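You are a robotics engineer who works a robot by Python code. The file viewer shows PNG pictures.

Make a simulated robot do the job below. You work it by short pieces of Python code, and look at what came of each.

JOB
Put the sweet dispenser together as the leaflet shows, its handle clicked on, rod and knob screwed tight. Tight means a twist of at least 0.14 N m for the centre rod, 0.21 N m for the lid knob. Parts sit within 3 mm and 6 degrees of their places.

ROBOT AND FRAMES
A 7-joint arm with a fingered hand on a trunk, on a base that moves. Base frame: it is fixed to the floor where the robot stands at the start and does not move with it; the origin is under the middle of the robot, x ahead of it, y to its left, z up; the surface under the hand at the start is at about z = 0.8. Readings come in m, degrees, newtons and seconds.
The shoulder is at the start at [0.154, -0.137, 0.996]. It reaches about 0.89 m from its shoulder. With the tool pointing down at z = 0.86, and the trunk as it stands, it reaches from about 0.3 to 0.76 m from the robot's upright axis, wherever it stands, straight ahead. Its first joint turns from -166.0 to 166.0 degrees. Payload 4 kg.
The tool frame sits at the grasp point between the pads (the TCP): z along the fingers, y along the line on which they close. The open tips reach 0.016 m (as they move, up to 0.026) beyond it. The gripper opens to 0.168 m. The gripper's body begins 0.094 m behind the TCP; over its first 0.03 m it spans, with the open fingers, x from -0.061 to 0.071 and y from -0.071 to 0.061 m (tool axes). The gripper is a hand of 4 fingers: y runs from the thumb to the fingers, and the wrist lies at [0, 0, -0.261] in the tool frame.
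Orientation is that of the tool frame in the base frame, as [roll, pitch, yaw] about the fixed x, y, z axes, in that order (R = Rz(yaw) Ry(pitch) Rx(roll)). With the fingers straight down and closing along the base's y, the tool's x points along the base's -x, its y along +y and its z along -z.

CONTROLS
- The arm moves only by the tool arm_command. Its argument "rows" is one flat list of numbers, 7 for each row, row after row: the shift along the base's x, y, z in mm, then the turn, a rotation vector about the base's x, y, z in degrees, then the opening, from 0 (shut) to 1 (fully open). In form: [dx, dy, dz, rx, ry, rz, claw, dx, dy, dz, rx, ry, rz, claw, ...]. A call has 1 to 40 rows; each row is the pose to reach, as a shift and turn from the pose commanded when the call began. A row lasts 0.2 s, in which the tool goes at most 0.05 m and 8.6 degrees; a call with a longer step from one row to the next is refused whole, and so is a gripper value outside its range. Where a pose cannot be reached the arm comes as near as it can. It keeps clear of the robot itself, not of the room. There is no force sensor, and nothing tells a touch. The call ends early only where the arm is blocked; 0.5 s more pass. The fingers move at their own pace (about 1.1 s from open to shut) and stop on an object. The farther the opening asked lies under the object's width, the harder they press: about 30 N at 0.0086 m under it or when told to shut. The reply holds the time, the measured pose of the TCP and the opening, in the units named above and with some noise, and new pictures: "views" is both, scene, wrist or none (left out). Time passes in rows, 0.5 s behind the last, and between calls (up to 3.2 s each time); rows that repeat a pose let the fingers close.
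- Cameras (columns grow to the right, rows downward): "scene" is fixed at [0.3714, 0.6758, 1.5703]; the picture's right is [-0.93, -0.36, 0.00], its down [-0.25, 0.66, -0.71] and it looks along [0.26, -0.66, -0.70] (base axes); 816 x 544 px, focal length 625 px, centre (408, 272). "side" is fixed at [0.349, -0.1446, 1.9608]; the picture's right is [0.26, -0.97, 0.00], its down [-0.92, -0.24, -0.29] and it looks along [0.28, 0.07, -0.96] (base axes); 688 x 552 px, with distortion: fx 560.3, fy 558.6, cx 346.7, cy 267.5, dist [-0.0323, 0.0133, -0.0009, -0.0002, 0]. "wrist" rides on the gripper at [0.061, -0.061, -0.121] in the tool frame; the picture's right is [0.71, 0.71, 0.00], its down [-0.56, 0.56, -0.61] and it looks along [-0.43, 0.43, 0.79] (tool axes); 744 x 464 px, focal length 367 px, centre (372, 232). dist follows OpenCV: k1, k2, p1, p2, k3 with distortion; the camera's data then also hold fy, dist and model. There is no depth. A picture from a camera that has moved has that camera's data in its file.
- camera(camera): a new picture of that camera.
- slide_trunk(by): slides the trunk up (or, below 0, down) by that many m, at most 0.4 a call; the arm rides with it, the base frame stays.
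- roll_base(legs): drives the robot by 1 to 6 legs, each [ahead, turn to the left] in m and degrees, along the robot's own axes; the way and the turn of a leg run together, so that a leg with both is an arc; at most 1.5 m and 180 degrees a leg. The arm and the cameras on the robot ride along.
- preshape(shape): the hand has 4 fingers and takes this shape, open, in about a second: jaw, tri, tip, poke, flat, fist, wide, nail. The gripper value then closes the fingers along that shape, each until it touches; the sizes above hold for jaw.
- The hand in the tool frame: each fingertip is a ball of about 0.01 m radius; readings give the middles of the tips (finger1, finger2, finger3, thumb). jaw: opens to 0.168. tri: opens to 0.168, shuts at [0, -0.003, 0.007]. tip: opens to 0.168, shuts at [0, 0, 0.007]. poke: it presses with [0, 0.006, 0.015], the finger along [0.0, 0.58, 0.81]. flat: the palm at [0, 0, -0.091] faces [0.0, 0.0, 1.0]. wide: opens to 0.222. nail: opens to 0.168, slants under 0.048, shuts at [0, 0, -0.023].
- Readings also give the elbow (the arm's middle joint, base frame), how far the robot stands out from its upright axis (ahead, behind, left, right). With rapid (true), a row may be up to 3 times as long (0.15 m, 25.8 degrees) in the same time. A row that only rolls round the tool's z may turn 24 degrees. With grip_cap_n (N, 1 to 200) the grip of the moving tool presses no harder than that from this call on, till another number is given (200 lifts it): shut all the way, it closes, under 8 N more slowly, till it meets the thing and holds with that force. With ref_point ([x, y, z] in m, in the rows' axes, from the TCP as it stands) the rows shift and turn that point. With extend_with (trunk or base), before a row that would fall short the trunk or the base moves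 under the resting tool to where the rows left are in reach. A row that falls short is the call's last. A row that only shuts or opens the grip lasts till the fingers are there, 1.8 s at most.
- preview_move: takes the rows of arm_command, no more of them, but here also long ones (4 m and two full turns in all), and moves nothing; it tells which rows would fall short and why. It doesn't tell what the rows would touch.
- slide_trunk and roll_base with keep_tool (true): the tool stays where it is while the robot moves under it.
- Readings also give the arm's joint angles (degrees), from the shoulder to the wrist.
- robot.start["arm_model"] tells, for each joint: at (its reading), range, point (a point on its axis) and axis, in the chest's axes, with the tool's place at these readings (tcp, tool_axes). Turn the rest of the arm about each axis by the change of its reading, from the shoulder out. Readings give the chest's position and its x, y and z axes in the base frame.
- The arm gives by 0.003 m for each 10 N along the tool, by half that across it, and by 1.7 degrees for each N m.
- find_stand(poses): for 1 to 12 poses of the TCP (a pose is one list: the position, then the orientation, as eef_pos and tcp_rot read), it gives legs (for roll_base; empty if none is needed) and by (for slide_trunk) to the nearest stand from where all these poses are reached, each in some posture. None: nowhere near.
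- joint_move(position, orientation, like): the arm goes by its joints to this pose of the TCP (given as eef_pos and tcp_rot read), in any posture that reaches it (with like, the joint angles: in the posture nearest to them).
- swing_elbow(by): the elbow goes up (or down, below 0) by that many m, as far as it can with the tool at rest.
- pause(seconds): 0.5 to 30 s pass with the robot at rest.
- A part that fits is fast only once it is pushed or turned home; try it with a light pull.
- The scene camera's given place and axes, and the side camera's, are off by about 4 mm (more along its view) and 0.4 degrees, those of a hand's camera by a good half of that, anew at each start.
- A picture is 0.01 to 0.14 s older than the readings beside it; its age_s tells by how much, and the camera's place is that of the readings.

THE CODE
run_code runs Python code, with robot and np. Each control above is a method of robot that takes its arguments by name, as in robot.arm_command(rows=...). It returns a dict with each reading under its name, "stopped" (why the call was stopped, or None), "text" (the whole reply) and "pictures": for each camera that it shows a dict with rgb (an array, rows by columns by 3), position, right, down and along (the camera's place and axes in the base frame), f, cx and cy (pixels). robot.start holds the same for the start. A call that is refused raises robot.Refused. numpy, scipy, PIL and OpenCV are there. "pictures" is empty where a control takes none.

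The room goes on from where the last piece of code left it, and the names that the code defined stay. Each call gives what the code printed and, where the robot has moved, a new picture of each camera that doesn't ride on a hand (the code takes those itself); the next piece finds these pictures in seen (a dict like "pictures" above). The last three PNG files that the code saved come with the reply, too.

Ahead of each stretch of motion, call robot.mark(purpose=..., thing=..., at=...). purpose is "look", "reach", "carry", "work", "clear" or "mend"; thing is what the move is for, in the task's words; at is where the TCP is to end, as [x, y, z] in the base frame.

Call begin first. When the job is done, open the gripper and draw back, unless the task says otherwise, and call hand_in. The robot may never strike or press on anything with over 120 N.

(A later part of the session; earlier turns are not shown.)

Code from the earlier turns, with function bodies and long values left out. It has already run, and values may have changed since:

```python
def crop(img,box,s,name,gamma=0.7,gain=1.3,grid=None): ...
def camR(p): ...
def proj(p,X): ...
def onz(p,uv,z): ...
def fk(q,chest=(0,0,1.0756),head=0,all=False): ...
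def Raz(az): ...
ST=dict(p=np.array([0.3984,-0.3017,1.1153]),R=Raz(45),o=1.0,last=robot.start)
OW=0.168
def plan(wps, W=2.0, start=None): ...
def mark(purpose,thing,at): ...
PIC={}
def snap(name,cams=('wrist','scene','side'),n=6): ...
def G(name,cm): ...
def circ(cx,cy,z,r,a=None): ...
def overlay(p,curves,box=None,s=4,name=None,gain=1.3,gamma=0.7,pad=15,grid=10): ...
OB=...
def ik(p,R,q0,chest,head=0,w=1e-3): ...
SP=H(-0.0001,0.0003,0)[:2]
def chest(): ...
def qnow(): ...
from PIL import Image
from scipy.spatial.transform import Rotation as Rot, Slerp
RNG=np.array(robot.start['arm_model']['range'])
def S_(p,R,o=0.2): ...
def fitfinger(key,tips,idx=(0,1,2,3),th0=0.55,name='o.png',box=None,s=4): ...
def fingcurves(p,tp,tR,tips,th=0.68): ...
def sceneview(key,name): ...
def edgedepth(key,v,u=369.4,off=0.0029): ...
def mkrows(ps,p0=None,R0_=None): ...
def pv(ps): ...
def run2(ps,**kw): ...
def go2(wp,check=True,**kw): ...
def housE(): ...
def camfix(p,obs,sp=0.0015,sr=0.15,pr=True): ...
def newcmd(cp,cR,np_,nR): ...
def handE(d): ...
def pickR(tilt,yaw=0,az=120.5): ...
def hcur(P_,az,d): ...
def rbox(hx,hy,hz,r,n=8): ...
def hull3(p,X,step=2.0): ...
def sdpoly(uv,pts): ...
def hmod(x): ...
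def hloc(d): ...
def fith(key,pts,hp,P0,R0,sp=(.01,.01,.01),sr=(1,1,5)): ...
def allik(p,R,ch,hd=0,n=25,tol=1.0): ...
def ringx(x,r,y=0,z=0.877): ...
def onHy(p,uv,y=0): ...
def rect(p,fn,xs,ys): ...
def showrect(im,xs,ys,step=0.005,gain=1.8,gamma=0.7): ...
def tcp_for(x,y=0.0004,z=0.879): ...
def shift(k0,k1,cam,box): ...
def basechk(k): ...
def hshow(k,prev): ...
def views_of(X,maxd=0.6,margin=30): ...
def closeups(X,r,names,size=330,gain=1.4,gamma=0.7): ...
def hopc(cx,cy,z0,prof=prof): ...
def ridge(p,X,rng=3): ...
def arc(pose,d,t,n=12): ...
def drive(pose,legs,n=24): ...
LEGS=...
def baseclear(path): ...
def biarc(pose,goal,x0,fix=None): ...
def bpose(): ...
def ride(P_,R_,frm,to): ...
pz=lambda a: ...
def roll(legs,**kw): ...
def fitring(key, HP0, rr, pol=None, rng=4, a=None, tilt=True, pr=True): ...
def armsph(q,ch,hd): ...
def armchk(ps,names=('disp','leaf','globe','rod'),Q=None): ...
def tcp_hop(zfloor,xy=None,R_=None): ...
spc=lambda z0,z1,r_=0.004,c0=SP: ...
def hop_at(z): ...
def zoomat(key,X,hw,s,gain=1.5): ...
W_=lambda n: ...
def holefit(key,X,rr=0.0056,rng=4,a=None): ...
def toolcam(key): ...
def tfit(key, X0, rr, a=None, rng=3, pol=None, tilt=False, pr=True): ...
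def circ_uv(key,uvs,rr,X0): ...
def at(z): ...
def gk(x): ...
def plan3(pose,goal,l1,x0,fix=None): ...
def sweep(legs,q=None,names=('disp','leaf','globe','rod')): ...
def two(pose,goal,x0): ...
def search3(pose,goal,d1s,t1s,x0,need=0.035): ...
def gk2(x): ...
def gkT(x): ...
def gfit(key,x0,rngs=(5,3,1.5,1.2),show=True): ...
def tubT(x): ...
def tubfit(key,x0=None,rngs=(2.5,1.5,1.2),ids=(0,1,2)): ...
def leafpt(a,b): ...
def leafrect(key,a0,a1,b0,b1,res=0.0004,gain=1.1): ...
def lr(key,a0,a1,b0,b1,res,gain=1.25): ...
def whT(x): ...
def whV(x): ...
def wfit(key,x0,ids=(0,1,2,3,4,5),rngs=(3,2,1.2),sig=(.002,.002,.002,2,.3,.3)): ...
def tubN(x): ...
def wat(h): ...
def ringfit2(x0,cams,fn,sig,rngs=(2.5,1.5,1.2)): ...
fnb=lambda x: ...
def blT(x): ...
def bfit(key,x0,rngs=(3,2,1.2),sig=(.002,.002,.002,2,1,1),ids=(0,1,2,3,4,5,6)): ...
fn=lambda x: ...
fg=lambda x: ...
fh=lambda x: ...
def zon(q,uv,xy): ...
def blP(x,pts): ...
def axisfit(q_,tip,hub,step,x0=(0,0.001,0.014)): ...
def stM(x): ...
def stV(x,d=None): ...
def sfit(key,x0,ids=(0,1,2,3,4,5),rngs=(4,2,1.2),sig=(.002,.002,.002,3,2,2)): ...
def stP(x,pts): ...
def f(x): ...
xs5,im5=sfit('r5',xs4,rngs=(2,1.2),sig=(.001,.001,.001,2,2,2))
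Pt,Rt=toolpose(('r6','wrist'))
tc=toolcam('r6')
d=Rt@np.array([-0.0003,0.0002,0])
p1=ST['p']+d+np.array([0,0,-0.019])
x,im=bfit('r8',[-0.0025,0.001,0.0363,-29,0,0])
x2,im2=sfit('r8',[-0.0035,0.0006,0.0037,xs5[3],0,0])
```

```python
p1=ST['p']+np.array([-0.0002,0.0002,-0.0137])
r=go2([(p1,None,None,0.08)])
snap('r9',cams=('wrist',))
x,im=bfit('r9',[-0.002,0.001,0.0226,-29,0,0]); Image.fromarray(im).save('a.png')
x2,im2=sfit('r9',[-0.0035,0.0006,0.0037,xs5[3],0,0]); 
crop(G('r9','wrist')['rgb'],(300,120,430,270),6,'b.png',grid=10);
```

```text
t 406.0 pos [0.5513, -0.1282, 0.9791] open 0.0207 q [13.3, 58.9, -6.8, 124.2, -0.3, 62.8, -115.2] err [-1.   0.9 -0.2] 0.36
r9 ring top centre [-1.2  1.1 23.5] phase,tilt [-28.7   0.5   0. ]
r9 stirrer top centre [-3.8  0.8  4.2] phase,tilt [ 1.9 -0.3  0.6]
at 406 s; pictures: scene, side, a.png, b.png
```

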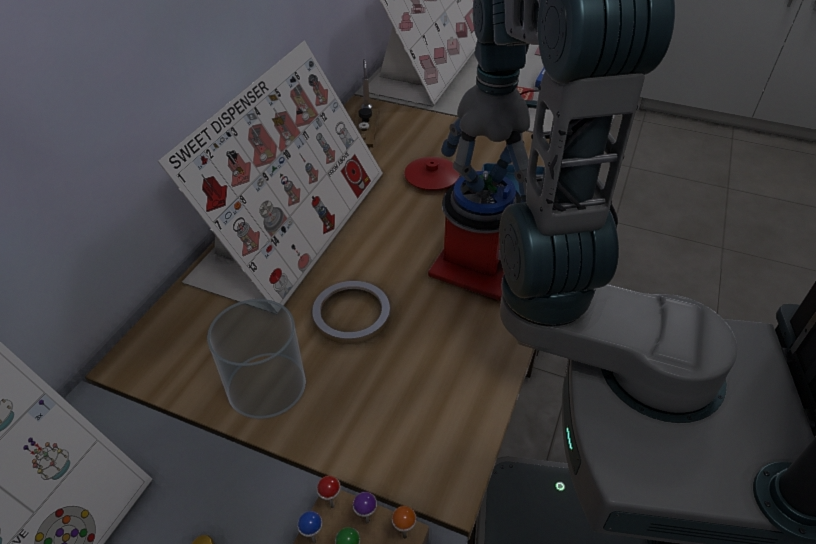

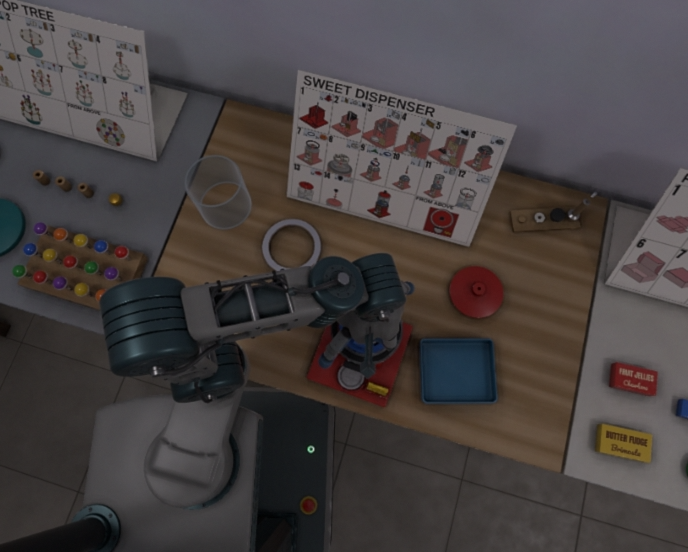

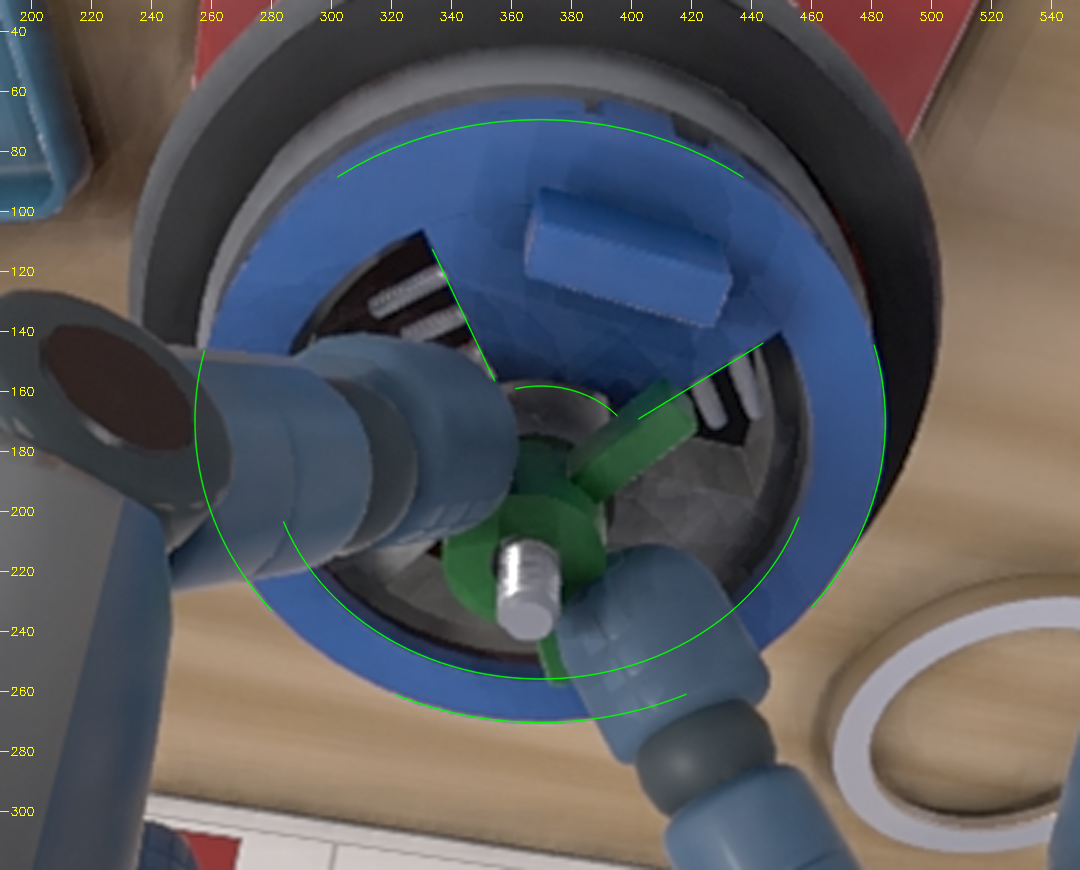

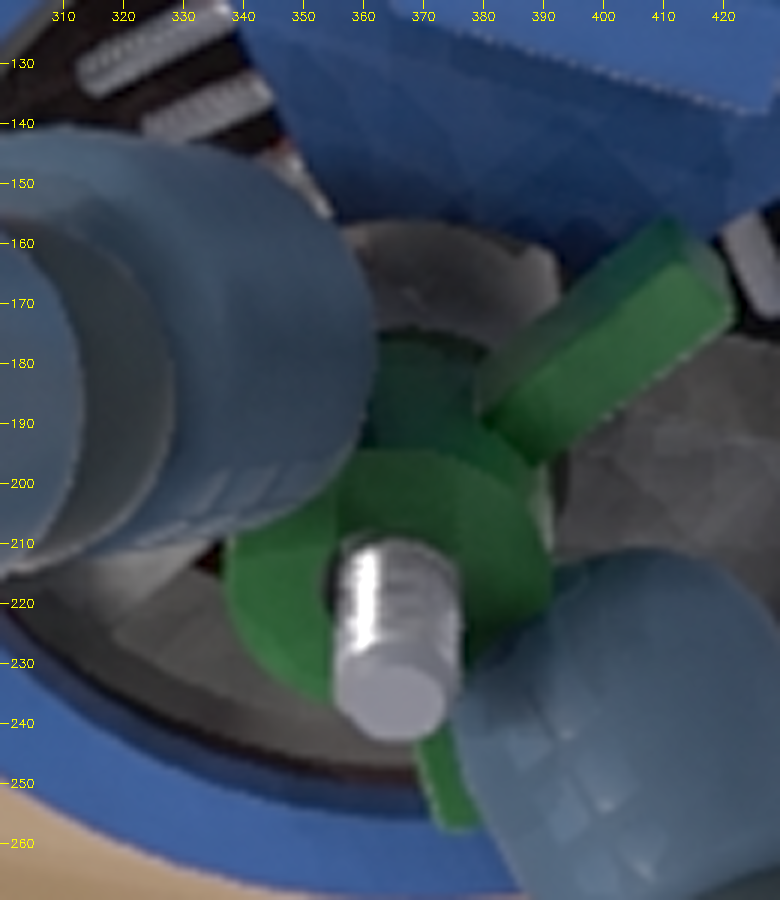

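```python
names=[k[0] for k in PIC if k[1]=='wrist']
def bestviews(X,n=8):
    out=[]
    for nm in names:
        p=G(nm,'wrist'); q=(np.array(X)-p['position'])@camR(p).T
        if q[2]<=0.05: continue
        u,v=proj(p,np.array(X)[None])[0]
        if 20<u<724 and 20<v<400: out.append((round(q[2],3),nm,int(u),int(v)))
    return sorted(out)[:n]
print(bestviews([0.936,-0.505,0.87],14))
im=lr(('leafL','wrist'),-0.21,0.21,-0.15,0.15,0.0004); Image.fromarray(im).save('a.png')
im=lr(('leafR','wrist'),-0.21,0.21,-0.15,0.15,0.0004); Image.fromarray(im).save('b.png')
```

```text
[(np.float64(0.14), 'n1', 58, 209), (np.float64(0.149), 'n4', 92, 212), (np.float64(0.253), 'm1', 82, 213), (np.float64(0.385), 'leafR', 75, 203), (np.float64(0.47), 'box3', 670, 371), (np.float64(0.512), 'o7', 123, 397), (np.float64(0.514), 'q9', 117, 390), (np.float64(0.527), 'n5', 130, 383), (np.float64(0.532), 'n7', 131, 380), (np.float64(0.536), 'ch5', 615, 38), (np.float64(0.573), 'm5', 204, 394), (np.float64(0.639), 'g5', 199, 142), (np.float64(0.738), 'k10', 366, 208), (np.float64(0.739), 'k9', 366, 208)]
at 406 s; pictures: a.png, b.png
```

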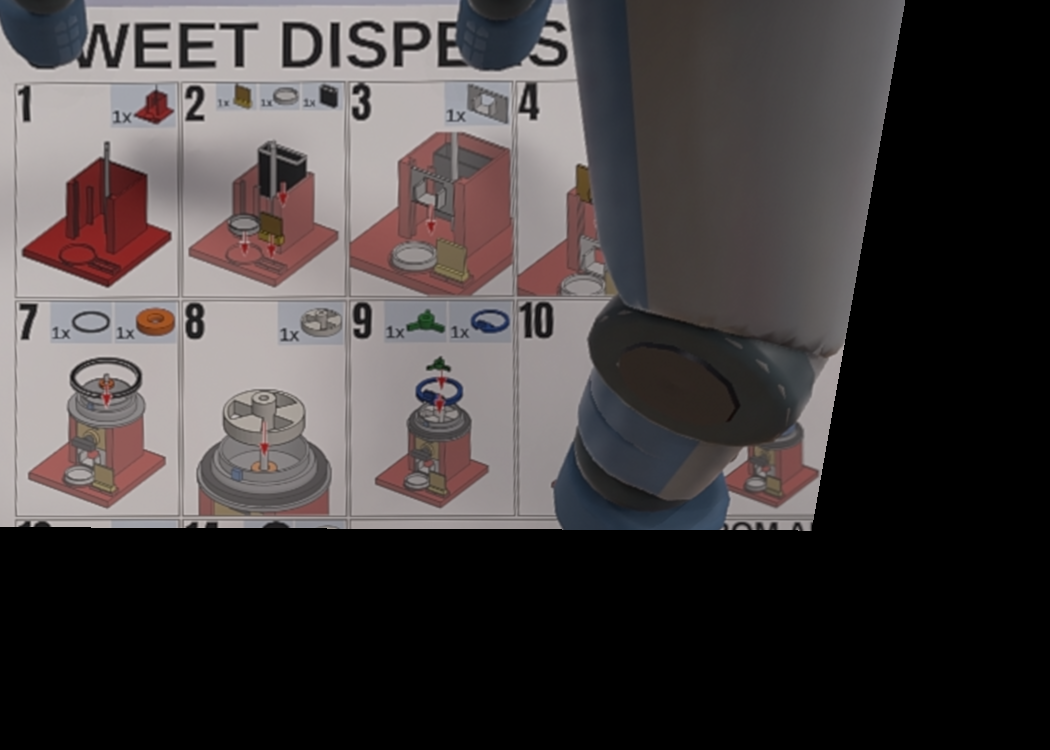

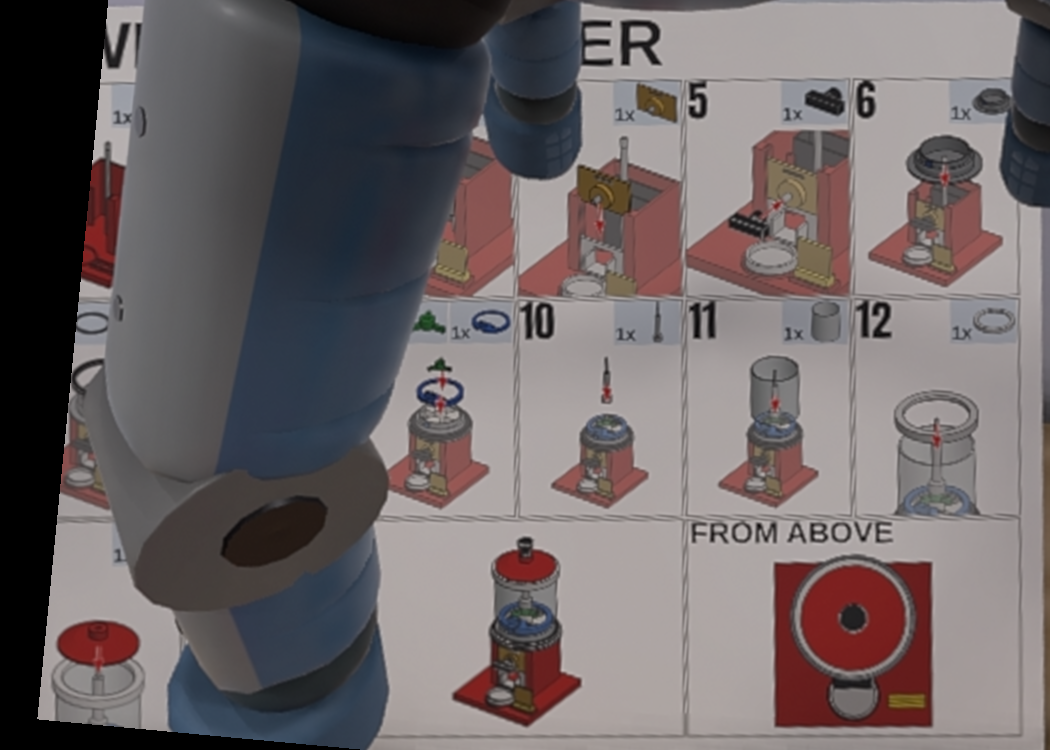

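```python
ims=[]
for nm in ['n1','n4','m1','leafR','o7','n5']:
    p=G(nm,'wrist'); uv=proj(p,np.array([[0.936,-0.505,z] for z in (0.805,0.95)])); print(nm,uv.round(0).tolist(),p['position'].round(3))
Image.fromarray(crop(G('m1','wrist')['rgb'],(0,100,260,400),3.5,None,grid=20)).save('a.png')
Image.fromarray(crop(G('n4','wrist')['rgb'],(0,80,300,400),3,None,grid=20)).save('b.png')
Image.fromarray(crop(G('leafR','wrist')['rgb'],(0,130,160,290),5.5,None,grid=20)).save('c.png')
```

```text
n1 [[143.0, 138.0], [-200.0, 428.0]] [ 0.822 -0.418  0.985]
n4 [[165.0, 143.0], [-113.0, 410.0]] [ 0.818 -0.426  0.991]
m1 [[131.0, 169.0], [-14.0, 303.0]] [ 0.703 -0.587  1.077]
leafR [[98.0, 158.0], [41.0, 273.0]] [ 0.657 -0.174  1.11 ]
o7 [[146.0, 356.0], [89.0, 461.0]] [ 0.47  -0.119  1.132]
n5 [[152.0, 345.0], [98.0, 444.0]] [ 0.469 -0.119  1.15 ]
at 406 s; pictures: a.png, b.png, c.png
```

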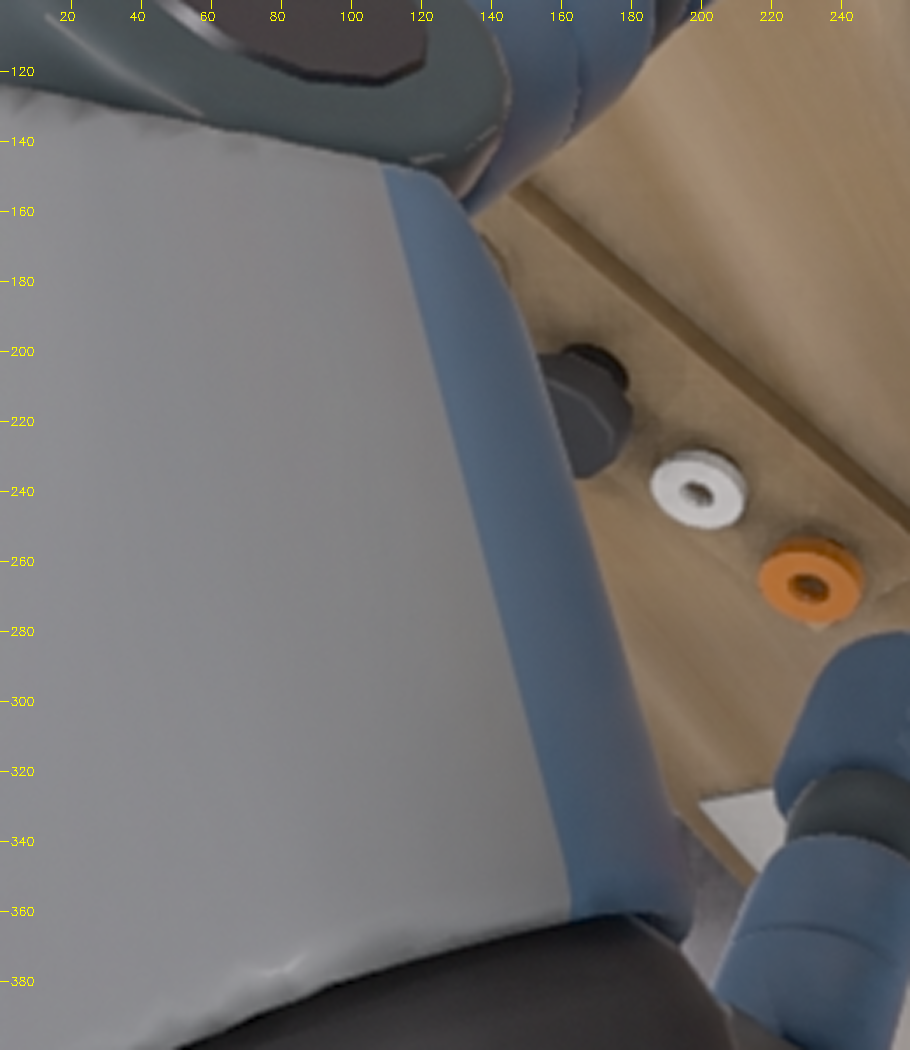

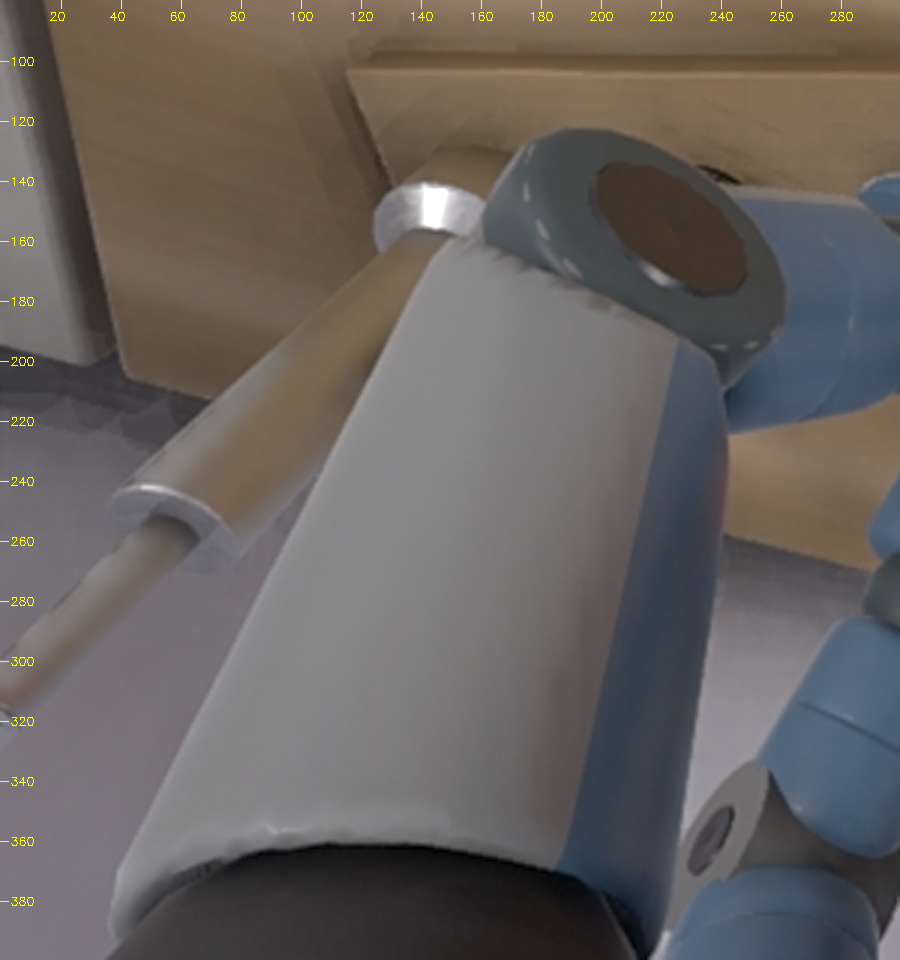

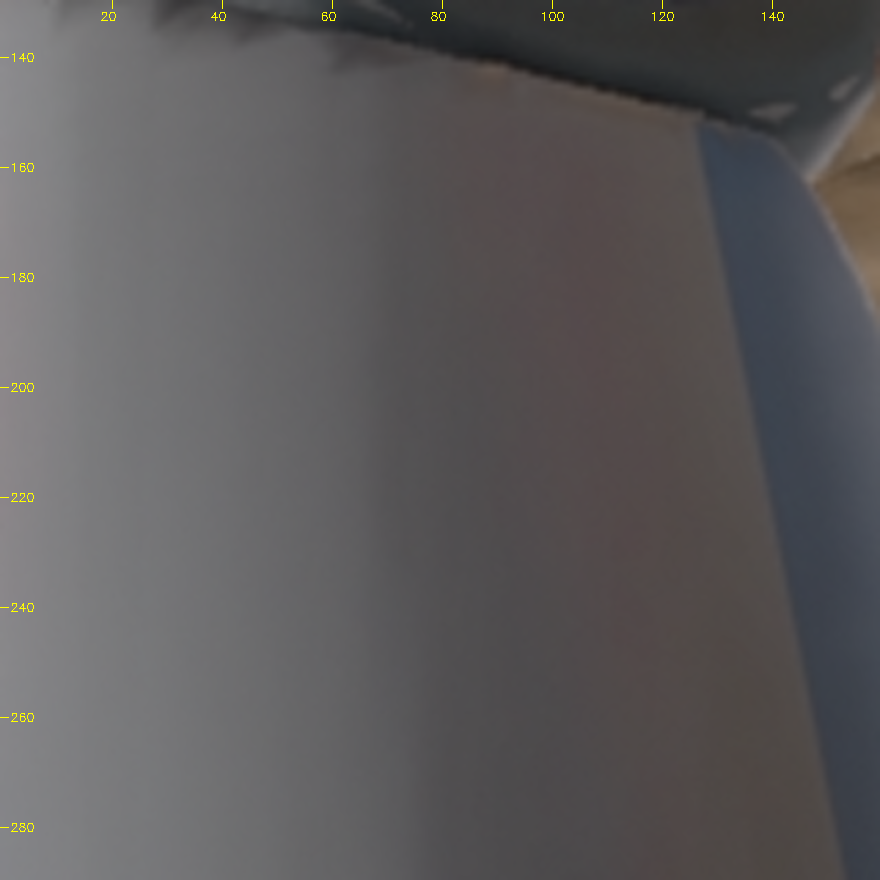

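```python
def rodm(x):
    cx,cy,zs,z1,zt,rs,r1,r2=x
    return [circ(cx,cy,zs,rs),circ(cx,cy,z1,r1),circ(cx,cy,z1,r2),circ(cx,cy,zt,r2),circ(cx,cy,zs,r1)]
for nm in ['n1','n4']:
    p=G(nm,'wrist')
    for z in (0.82,0.83,0.84,0.88,0.89,0.90,0.91,0.92,0.94): print(nm,z,proj(p,np.array([[0.936,-0.505,z]])).round(0))
ims=[overlay(G('n4','wrist'),rodm([0.936,-0.505,0.83,0.893,0.94,0.011,0.006,0.003]),box=(0,100,200,350),s=3,grid=20),overlay(G('n1','wrist'),rodm([0.936,-0.505,0.83,0.893,0.94,0.011,0.006,0.003]),box=(0,100,200,350),s=3,grid=20)]
Image.fromarray(np.hstack(ims)).save('a.png')
ims=[zoomat(('r9','scene'),[0.936,-0.505,0.87],55,6,gain=2.5),zoomat(('r9','side'),[0.936,-0.505,0.87],55,6,gain=2)] if ('r9','scene') in PIC else [zoomat(('r6','scene'),[0.936,-0.505,0.87],55,6,gain=2.5),zoomat(('r6','side'),[0.936,-0.505,0.87],55,6,gain=2)]
Image.fromarray(np.hstack([i[:640,:640] for i in ims])).save('b.png')
Image.fromarray(crop(G('q9','wrist')['rgb'],(60,320,200,464),6,None,grid=20,gain=1.8)).save('c.png')
```

```text
n1 0.82 [[128. 151.]]
n1 0.83 [[116. 160.]]
n1 0.84 [[104. 171.]]
n1 0.88 [[ 40. 225.]]
n1 0.89 [[ 18. 243.]]
n1 0.9 [[ -6. 263.]]
n1 0.91 [[-33. 287.]]
n1 0.92 [[-65. 314.]]
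n1 0.94 [[-147.  383.]]
n4 0.82 [[151. 156.]]
n4 0.83 [[142. 165.]]
n4 0.84 [[131. 175.]]
n4 0.88 [[ 77. 227.]]
n4 0.89 [[ 60. 244.]]
n4 0.9 [[ 40. 263.]]
n4 0.91 [[ 18. 284.]]
n4 0.92 [[ -8. 309.]]
n4 0.94 [[-72. 370.]]
at 406 s; pictures: a.png, b.png, c.png
```

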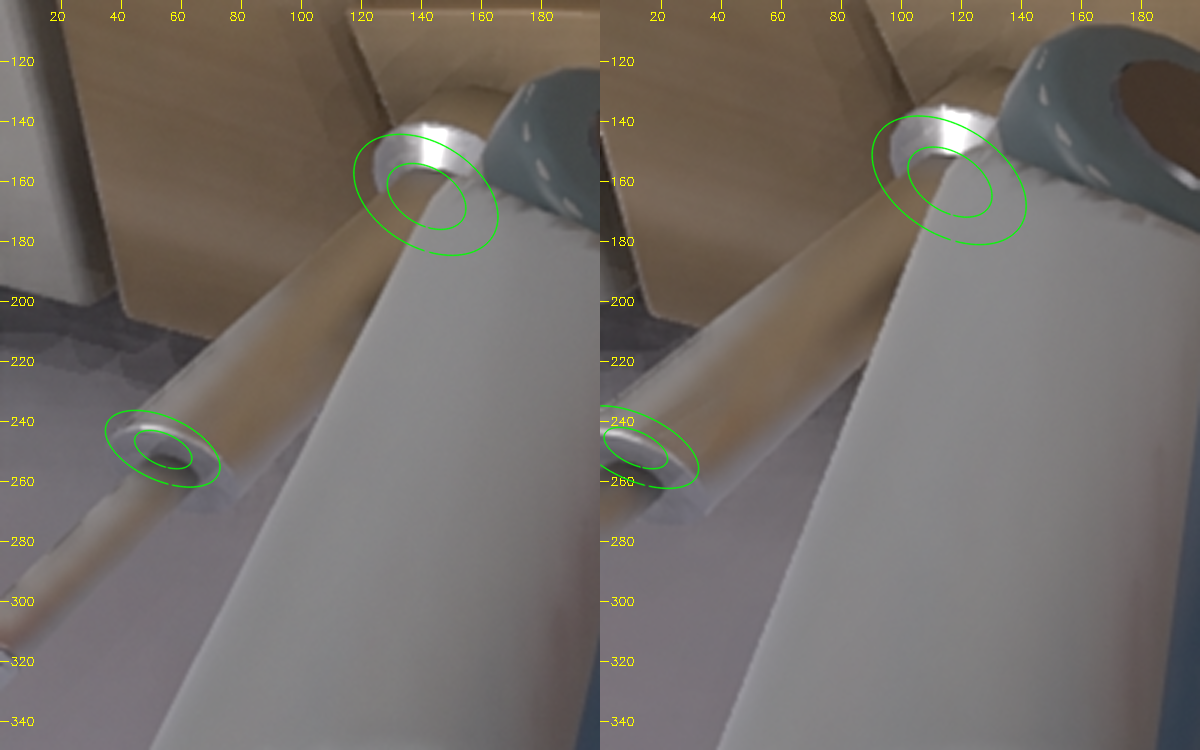

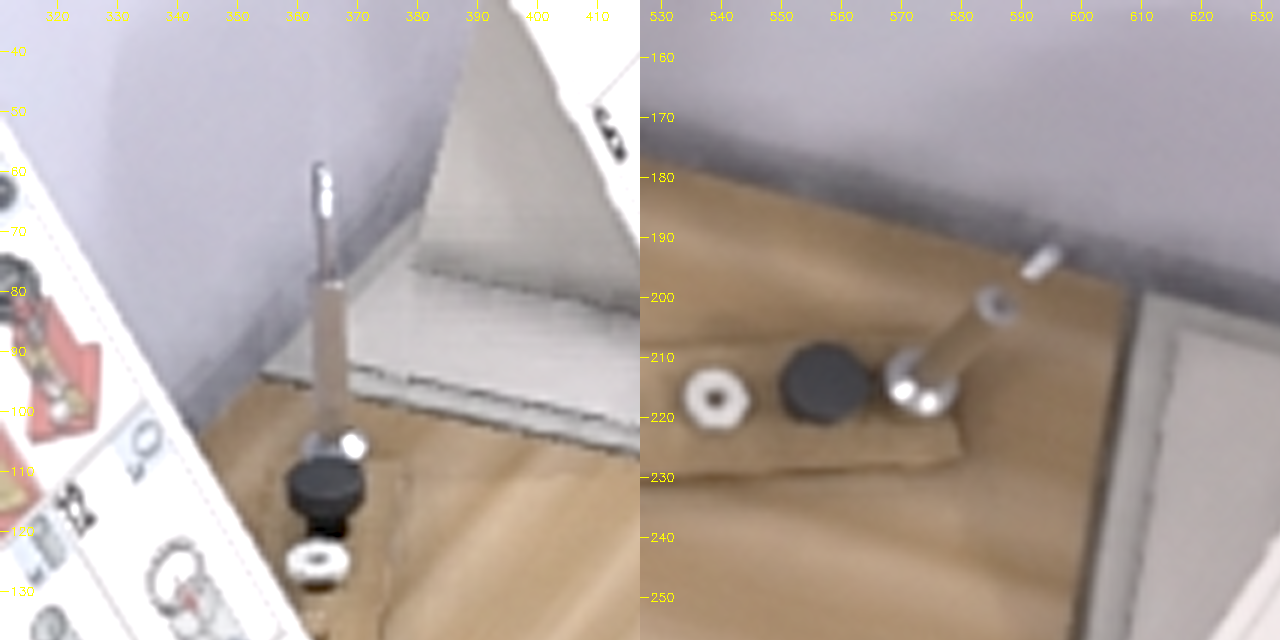

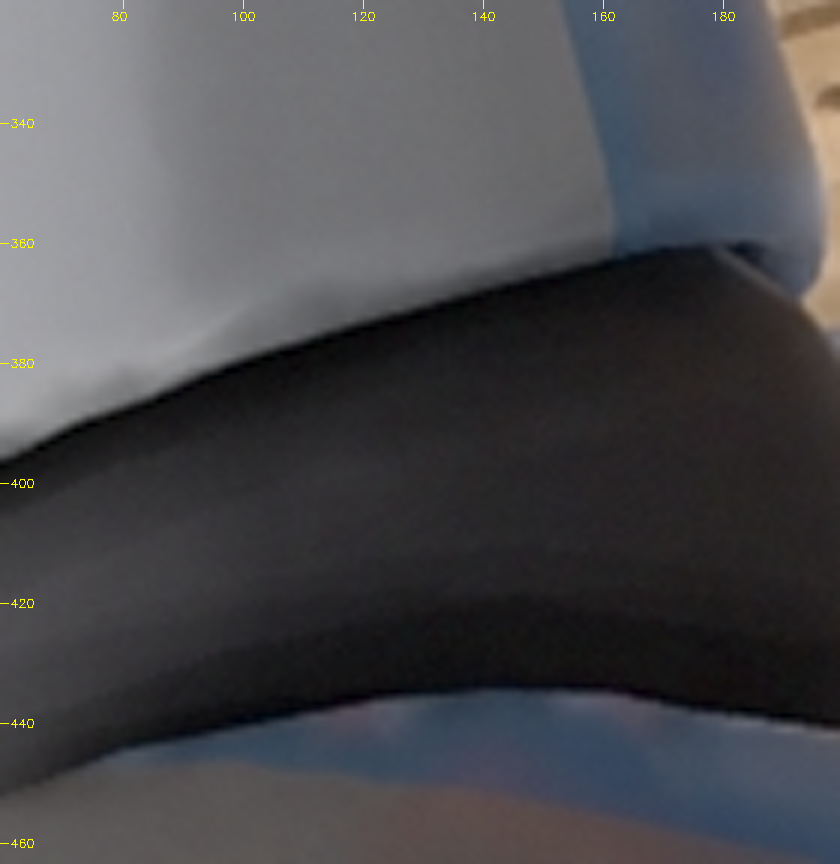

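```python
print(RNG); print(chest(),qnow()); print(np.array(fk(qnow(),*chest(),all=True)[2]).round(3))
print(LEGS)
def eul(R): return Rot.from_matrix(R).as_euler('xyz',degrees=True).round(2).tolist()
POS={'rod':([0.936,-0.505,0.885],-20),'rodup':([0.936,-0.505,0.915],-20),'sp1':([*SP[:2],1.075],60),'sp2':([*SP[:2],1.05],-100),'globe':([0.769,0.2505,0.915],30),'globeup':([0.769,0.2505,0.94],30),'gl_sp':([*SP[:2],1.25],10),'ring':([0.71,0.076,0.815],10),'lid':([0.7155,-0.332,0.83],0),'washer':([0.9132,-0.4316,0.826],19),'knob':([0.9255,-0.4675,0.835],19),'kn_sp':([*SP[:2],1.13],0)}
r=robot.find_stand(poses=[list(map(float,p))+eul(Raz(a)) for p,a in POS.values()]); print(r['text'][:600])
```

```text
[[-164.  164.]
 [-135.  135.]
 [ -84.  118.]
 [   2.  147.]
 [ -84.   84.]
 [-115.  115.]
 [-172.  172.]]
(array([0.1853, 0.0919, 1.0746]), np.float64(13.309418520267347)) [  13.3   58.9   -6.8  124.2   -0.3   62.8 -115.2]
[[ 0.244  0.106  0.915]
 [ 0.41   0.106  0.995]
 [ 0.41   0.106  1.075]
 [ 0.412  0.102  1.339]
 [ 0.518 -0.073  1.274]
 [ 0.552 -0.13   1.24 ]
 [ 0.552 -0.13   1.17 ]]
[[ 0.435 -0.505]
 [ 0.435 -0.525]
 [ 0.435 -0.545]
 [ 0.435 -0.59 ]
 [ 0.435 -0.61 ]
 [ 0.435 -0.63 ]
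 [ 0.475 -0.505]
 [ 0.475 -0.525]
 [ 0.475 -0.545]
 [ 0.475 -0.59 ]
 [ 0.475 -0.61 ]
 [ 0.475 -0.63 ]
 [ 0.456  0.29 ]
 [ 0.456  0.31 ]
 [ 0.456  0.33 ]
 [ 0.456  0.35 ]
 [ 0.456  0.37 ]
 [ 0.456  0.39 ]
 [ 0.456  0.41 ]
 [ 0.456  0.43 ]
 [ 0.5    0.29 ]
 [ 0.5    0.31 ]
 [ 0.5    0.33 ]
 [ 0.5    0.35 ]
 [ 0.5    0.37 ]
 [ 0.5    0.39 ]
 [ 0.5    0.41 ]
 [ 0.5    0.43 ]]
legs: None
by: None
at 406 s; pictures: scene, side
```

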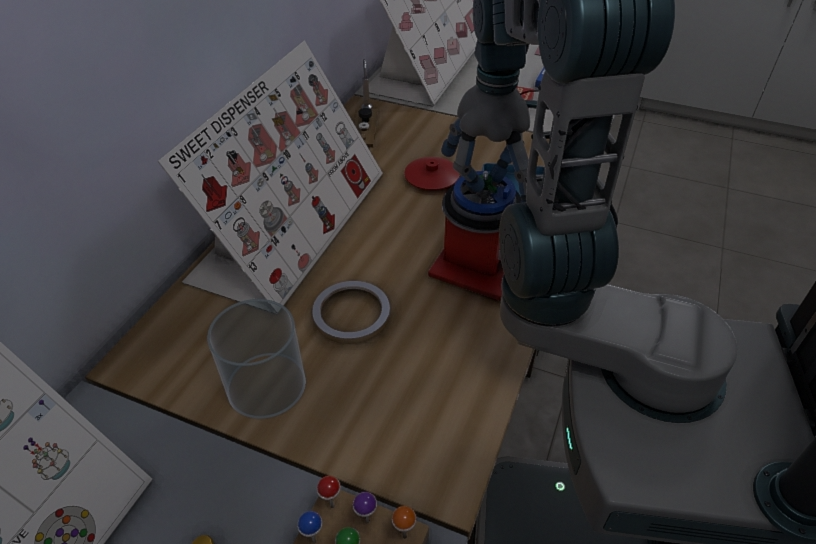

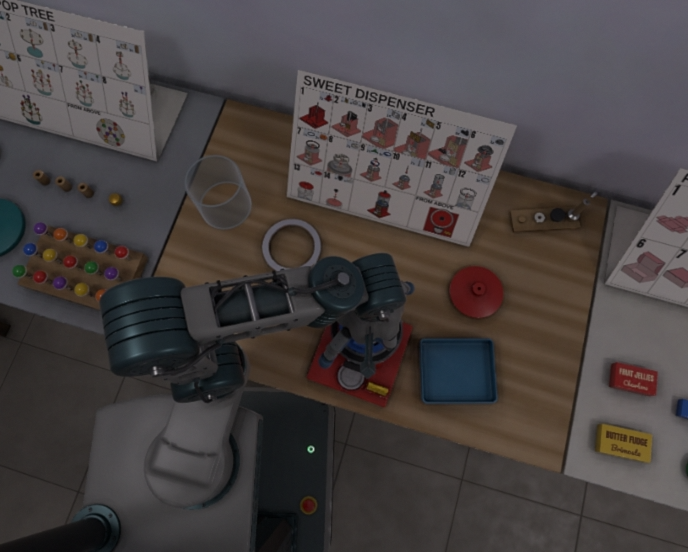

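```python
p0=ST['p'].copy()
mark('clear','green stirrer',p0+[0,0,0.065])
r=run2([(p0,ST['R'],0.034/OW)]*2+plan([(p0+[0,0,0.015],None,0.036,0.3),(p0+[0,0,0.065],None,0.06,0.7)],start=dict(p=p0,R=ST['R'],o=0.034/OW)))
snap('r10')
x,im=bfit('r10',[-0.002,0.001,0.088,-29,0,0])
x2,im2=sfit('r10',[-0.0035,0.0006,0.069,1,0,0]); 
Image.fromarray(crop(G('r10','wrist')['rgb'],(250,10,480,230),4,None,grid=20)).save('a.png')
```

```text
t 408.4 pos [0.5511, -0.1297, 1.0423] open 0.0581 q [14.6, 57.4, -11.1, 115.1, -0.5, 76.0, -114.8] err [-1.2 -0.6 -2. ] 0.32
r10 ring top centre [-1.7  0.1 86.3] phase,tilt [-28.   -0.5   1. ]
r10 stirrer top centre [-4.7  1.6 71.5] phase,tilt [ 2.2 -0.6 -0.6]
at 408 s; pictures: scene, side, a.png
```

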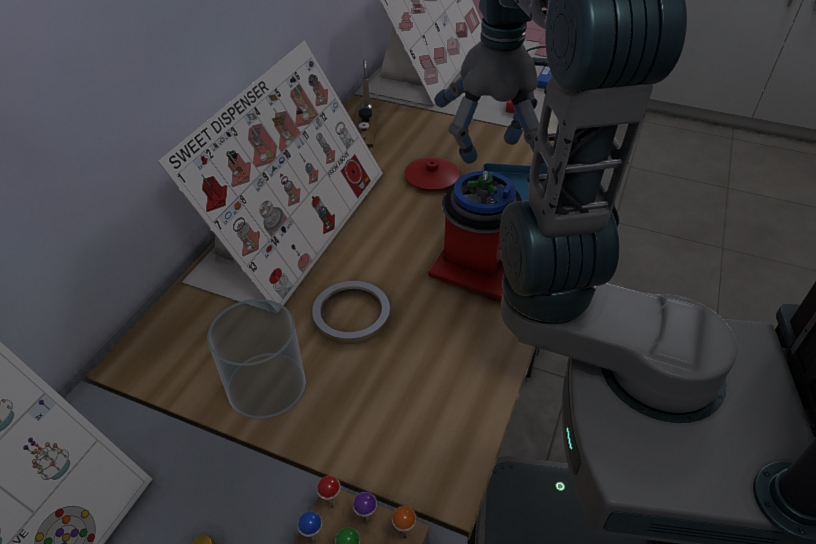

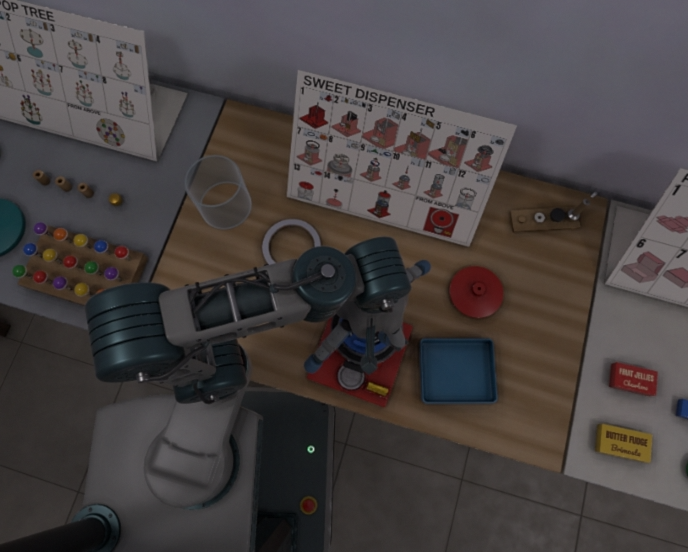

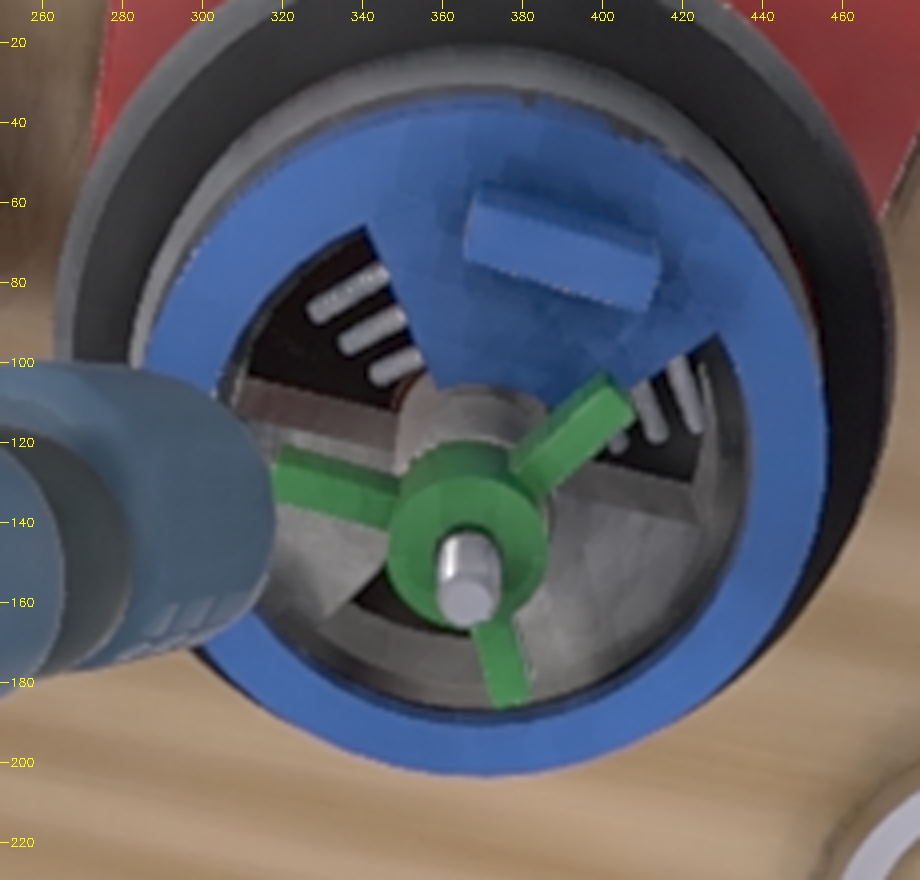

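```python
OB['stirrer']=('cyl',SP[0],SP[1],0.96,0.975,0.028)
def fs(keys):
    r=robot.find_stand(poses=[list(map(float,POS[k][0]))+eul(Raz(POS[k][1])) for k in keys]); lg=r.get('legs'); print(keys,lg,r.get('by'))
    if lg: 
        lg=np.array(lg).reshape(-1,2); print('  ->',drive(bpose(),lg.tolist())[-1].round(3))
fs(['rod','rodup']); fs(['rod','rodup','sp1','sp2']); fs(['globe','globeup','gl_sp','ring']); fs(['lid','washer','knob','kn_sp'])
print(ST['last']['text'][:1500])
Image.fromarray(crop(G('r10','scene')['rgb'],(440,280,816,544),3,None,gain=2,grid=20)).save('a.png')
```

```text
['rod', 'rodup'] None None
['rod', 'rodup', 'sp1', 'sp2'] None None
['globe', 'globeup', 'gl_sp', 'ring'] None None
['lid', 'washer', 'knob', 'kn_sp'] [[0.0, 78.7], [-0.3824, 0.0], [0.0, -78.7]] 0.0
  -> [ 0.199 -0.295 13.4  ]
clock: 408.4
eef_pos: [0.5511, -0.1297, 1.0423]
tcp_rot: [179.9, 0.0, 146.6]
opening: 0.0581
shape: tip
fingertips: [[0.1241, 0.0, -0.0117], [0.0001, 0.0388, 0.0074], [-0.1241, 0.0004, -0.0112], [0.0001, -0.0395, 0.0075]]
joint angles: [14.6, 57.4, -11.1, 115.1, -0.5, 76.0, -114.8]
elbow: [0.3987, 0.116, 1.3381]
joints allow a turn about the tool's z of: [290.0, -60.0]
trunk travel left (down, up): [-0.558, 0.032]
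robot x, y, heading: [0.1853, 0.0867, 13.4]
stands out: [0.406, 0.262, 0.267, 0.406]
chest position: [0.1852, 0.0921, 1.0746]
chest axes: [[0.9731, 0.2302, 0.0], [-0.2302, 0.9731, -0.0001], [0.0, 0.0001, 1.0]]
at 408 s; pictures: scene, side, a.png
```

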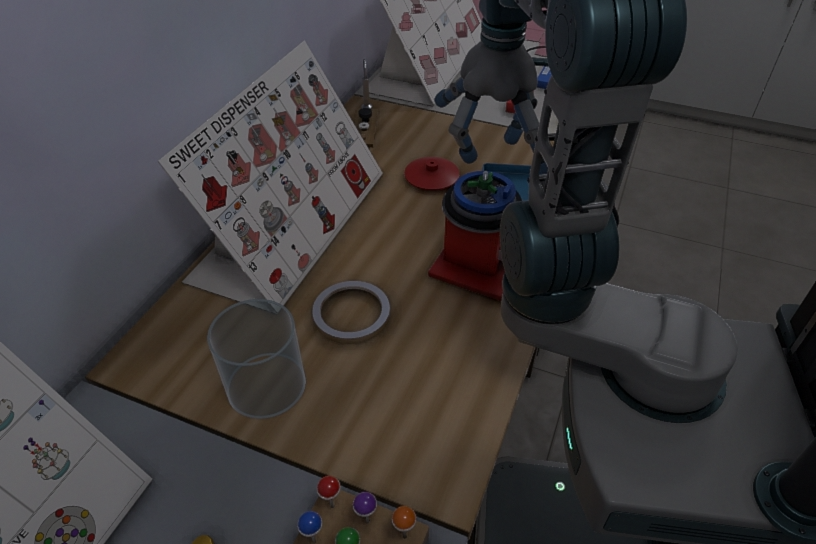

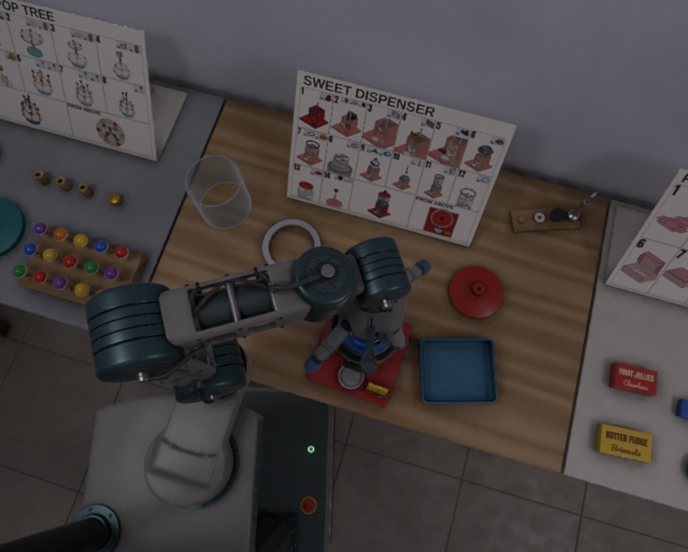

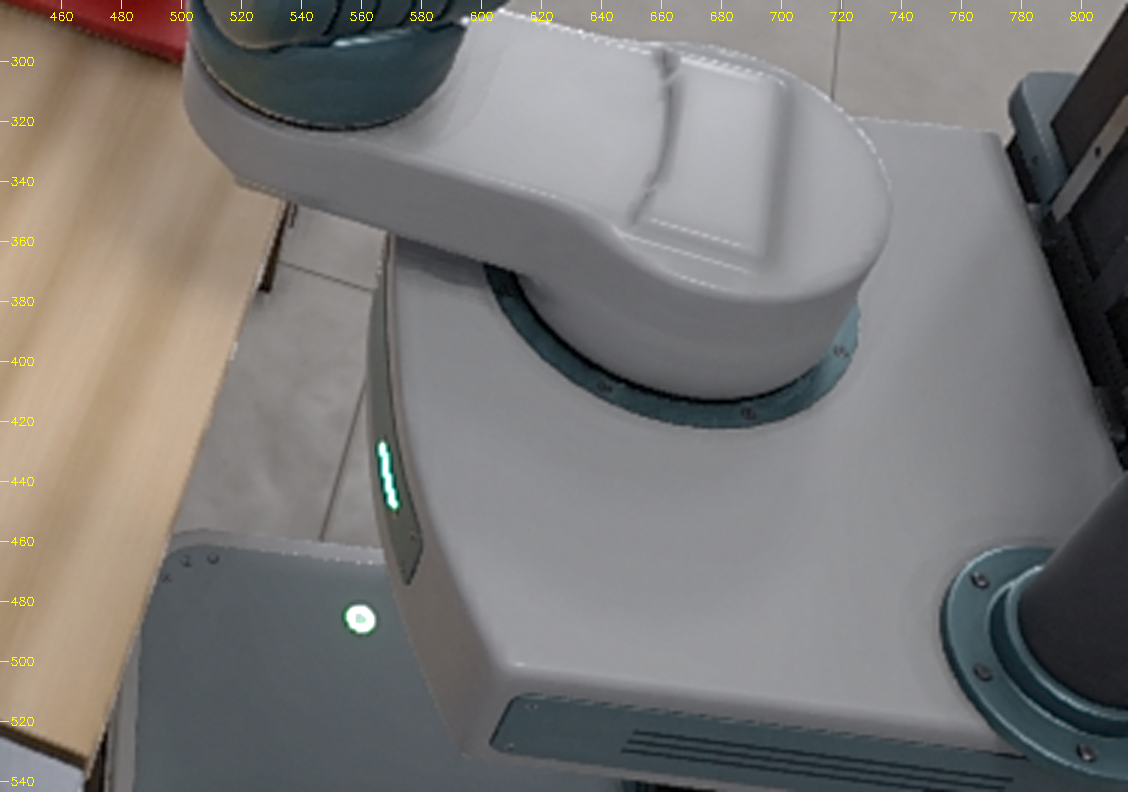

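```python
def reach(goal,pt,az,q0=(0,20,30,60,0,60,-40),cz=1.0746):
    return ik(np.array(pt,float),Raz(az),np.array(q0,float),np.array([goal[0],goal[1],cz]),goal[2])
g=np.array([0.205,-0.325,-30.])
for z in (0.885,0.91,0.96,1.0): print(z,reach(g,[0.936,-0.505,z],-10))
for dx in (0.01,0.02,0.03): print(dx,reach(g,[0.936+dx,-0.505,0.90],-10))
for z in (1.17,1.19,1.21,1.23,1.25):
    print(z,[reach([0.11,-0.10,20],[*SP[:2],z],0,q0=(0,30,-10,80,0,100,-60),cz=cz) for cz in (1.0746,1.105)])
pose=bpose()
for x0 in ([-0.2,-100,0.5,55],[-0.3,-80,0.5,30]):
  for d1 in (-0.1,-0.15,-0.2,-0.25,-0.3):
    lg=biarc(pose,g,x0,fix=lambda v:(v[0]-d1)*1000); print(lg,baseclear(drive(pose,lg)),(drive(pose,lg)[-1]-g).round(3))
for t in search3(pose,g,np.arange(-0.3,-0.04,0.05),np.arange(-110,-60,10),[0.4,0,0.1,50],need=-0.015)[:6]: print(t)
```

```text
0.885 (array([-18.9,   1.7,  58.8,  45.2,  -0. ,  76. , -47.9]), 0.0)
0.91 (array([-18.7,   1.6,  57.8,  41.9,  -0. ,  80.2, -47.8]), 0.0)
0.96 (array([-18.2,   0.8,  59.5,  28.9,   0.2,  91.6, -47.8]), 0.0)
1.0 (array([-17.5,  -0. ,  62.6,  15. ,   0. , 101.2, -47.5]), 4.5)
0.01 (array([-18.5,   1.1,  63.4,  33.6,  -0. ,  83. , -47.5]), 0.0)
0.02 (array([-17.9,  -0. ,  73.3,  15. ,   0.1,  91.4, -47.2]), 1.3)
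0.03 (array([-18. ,  -0. ,  73.3,  15. ,  -0. ,  89.9, -46.9]), 6.7)
1.17 [(array([  6. ,  35.1, -14.2,  92.5,   0. , 101.6, -66.1]), 0.0), (array([  5.2,  36.4, -15.7, 100.1,   0.1,  95.6, -66.6]), 0.0)]
1.19 [(array([  6.6,  34.2, -12.8,  87. ,   0. , 105.8, -65.8]), 0.0), (array([  5.7,  35.6, -14.8,  95.2,   0. ,  99.5, -66.3]), 0.0)]
1.21 [(array([  7.2,  33.2, -11. ,  81. ,   0. , 110. , -65.4]), 0.0), (array([  6.2,  34.7, -13.5,  89.9,   0. , 103.6, -66. ]), 0.0)]
1.23 [(array([  8. ,  31.9,  -8.9,  74.4,   0. , 114.5, -65. ]), 0.0), (array([  6.9,  33.7, -12. ,  84.2,   0. , 107.8, -65.6]), 0.0)]
1.25 [(array([  2.9,  39.8,  -7.8,  70. ,   0. , 115. , -67.8]), 10.2), (array([  7.6,  32.6, -10.1,  77.9,   0. , 112.1, -65.2]), 0.0)]
[[-0.1, -150.3], [0.557, 106.9]] (np.float64(0.033), np.float64(-0.058)) [0. 0. 0.]
[[-0.15, -146.3], [0.5908, 102.9]] (np.float64(0.034), np.float64(-0.032)) [ 0. -0.  0.]
[[-0.2, -142.2], [0.6244, 98.8]] (np.float64(0.034), np.float64(-0.009)) [-0.  0.  0.]
[[-0.25, -137.9], [0.6581, 94.5]] (np.float64(0.034), np.float64(-0.009)) [-0. -0.  0.]
[[-0.3, -133.4], [0.6916, 90.0]] (np.float64(0.034), np.float64(-0.009)) [-0. -0.  0.]
[[-0.1, -150.3], [0.557, 106.9]] (np.float64(0.033), np.float64(-0.058)) [0. 0. 0.]
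[[-0.15, -146.3], [0.5908, 102.9]] (np.float64(0.034), np.float64(-0.032)) [ 0. -0.  0.]
[[-0.2, -142.2], [0.6244, 98.8]] (np.float64(0.034), np.float64(-0.009)) [-0.  0.  0.]
[[-0.25, -137.9], [0.6581, 94.5]] (np.float64(0.034), np.float64(-0.009)) [-0. -0.  0.]
[[-0.3, -133.4], [0.6916, 90.0]] (np.float64(0.034), np.float64(-0.009)) [-0. -0.  0.]
(1.3729, [[-0.1, -100.0], [0.3525, 0.0], [0.1374, 56.6]], (np.float64(0.034), np.float64(-0.009)))
(1.4055, [[-0.05, -110.0], [0.2761, 0.0], [0.1964, 66.6]], (np.float64(0.031), np.float64(-0.01)))
(1.4296, [[-0.2, -90.0], [0.4138, 0.0], [0.1328, 46.6]], (np.float64(0.034), np.float64(-0.009)))
(1.4626000000000001, [[-0.15, -100.0], [0.3183, -0.0], [0.2113, 56.6]], (np.float64(0.034), np.float64(-0.009)))
(1.4872, [[-0.3, -80.0], [0.5001, -0.0], [0.1041, 36.6]], (np.float64(0.034), np.float64(-0.009)))
(1.4942, [[-0.1, -110.0], [0.2474, -0.0], [0.2638, 66.6]], (np.float64(0.034), np.float64(-0.009)))
at 408 s; pictures: none, as the robot has not moved
```

```python
legs=[[-0.12,-98.0]]; legs=plan3(bpose(),g,legs[0],[0.35,0,0.13,55],fix=lambda v:v[1]); 
ST['o']=1.0; sweep(legs); 
mark('reach','centre rod',[0.936,-0.505,0.885])
r=robot.preshape(shape='jaw'); ST['last']=r; ST['o']=1.0
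r=roll([legs[0]])
lg=biarc(bpose(),g,[0.35,0,0.13,55],fix=lambda v:v[1]); sweep(lg)
```

```text
legs [[-0.12, -98.0], [0.3634, -0.0], [0.1377, 54.6]] base/chest clear (np.float64(0.034), np.float64(-0.009)) {'disp': np.float64(0.037), 'leaf': np.float64(0.263), 'globe': np.float64(0.267), 'rod': np.float64(0.435)} tcp end [ 0.32  -0.737  1.044] x range 0.1 0.2
t 414.0 None base [0.1019, 0.1501, -83.9] tcp [-0.1674, -0.1829, 1.0444] [179.8, 0.0, 49.0] q [14.6, 57.3, -11.0, 115.1, -0.4, 76.0, -114.4] open 0.1675
legs [[0.381, -0.0], [0.1191, 53.9]] base/chest clear (np.float64(0.034), np.float64(-0.009)) {'disp': np.float64(0.232), 'leaf': np.float64(0.432), 'globe': np.float64(0.547), 'rod': np.float64(0.473)} tcp end [ 0.32  -0.737  1.044] x range 0.1 0.2
at 414 s; pictures: scene, side
```

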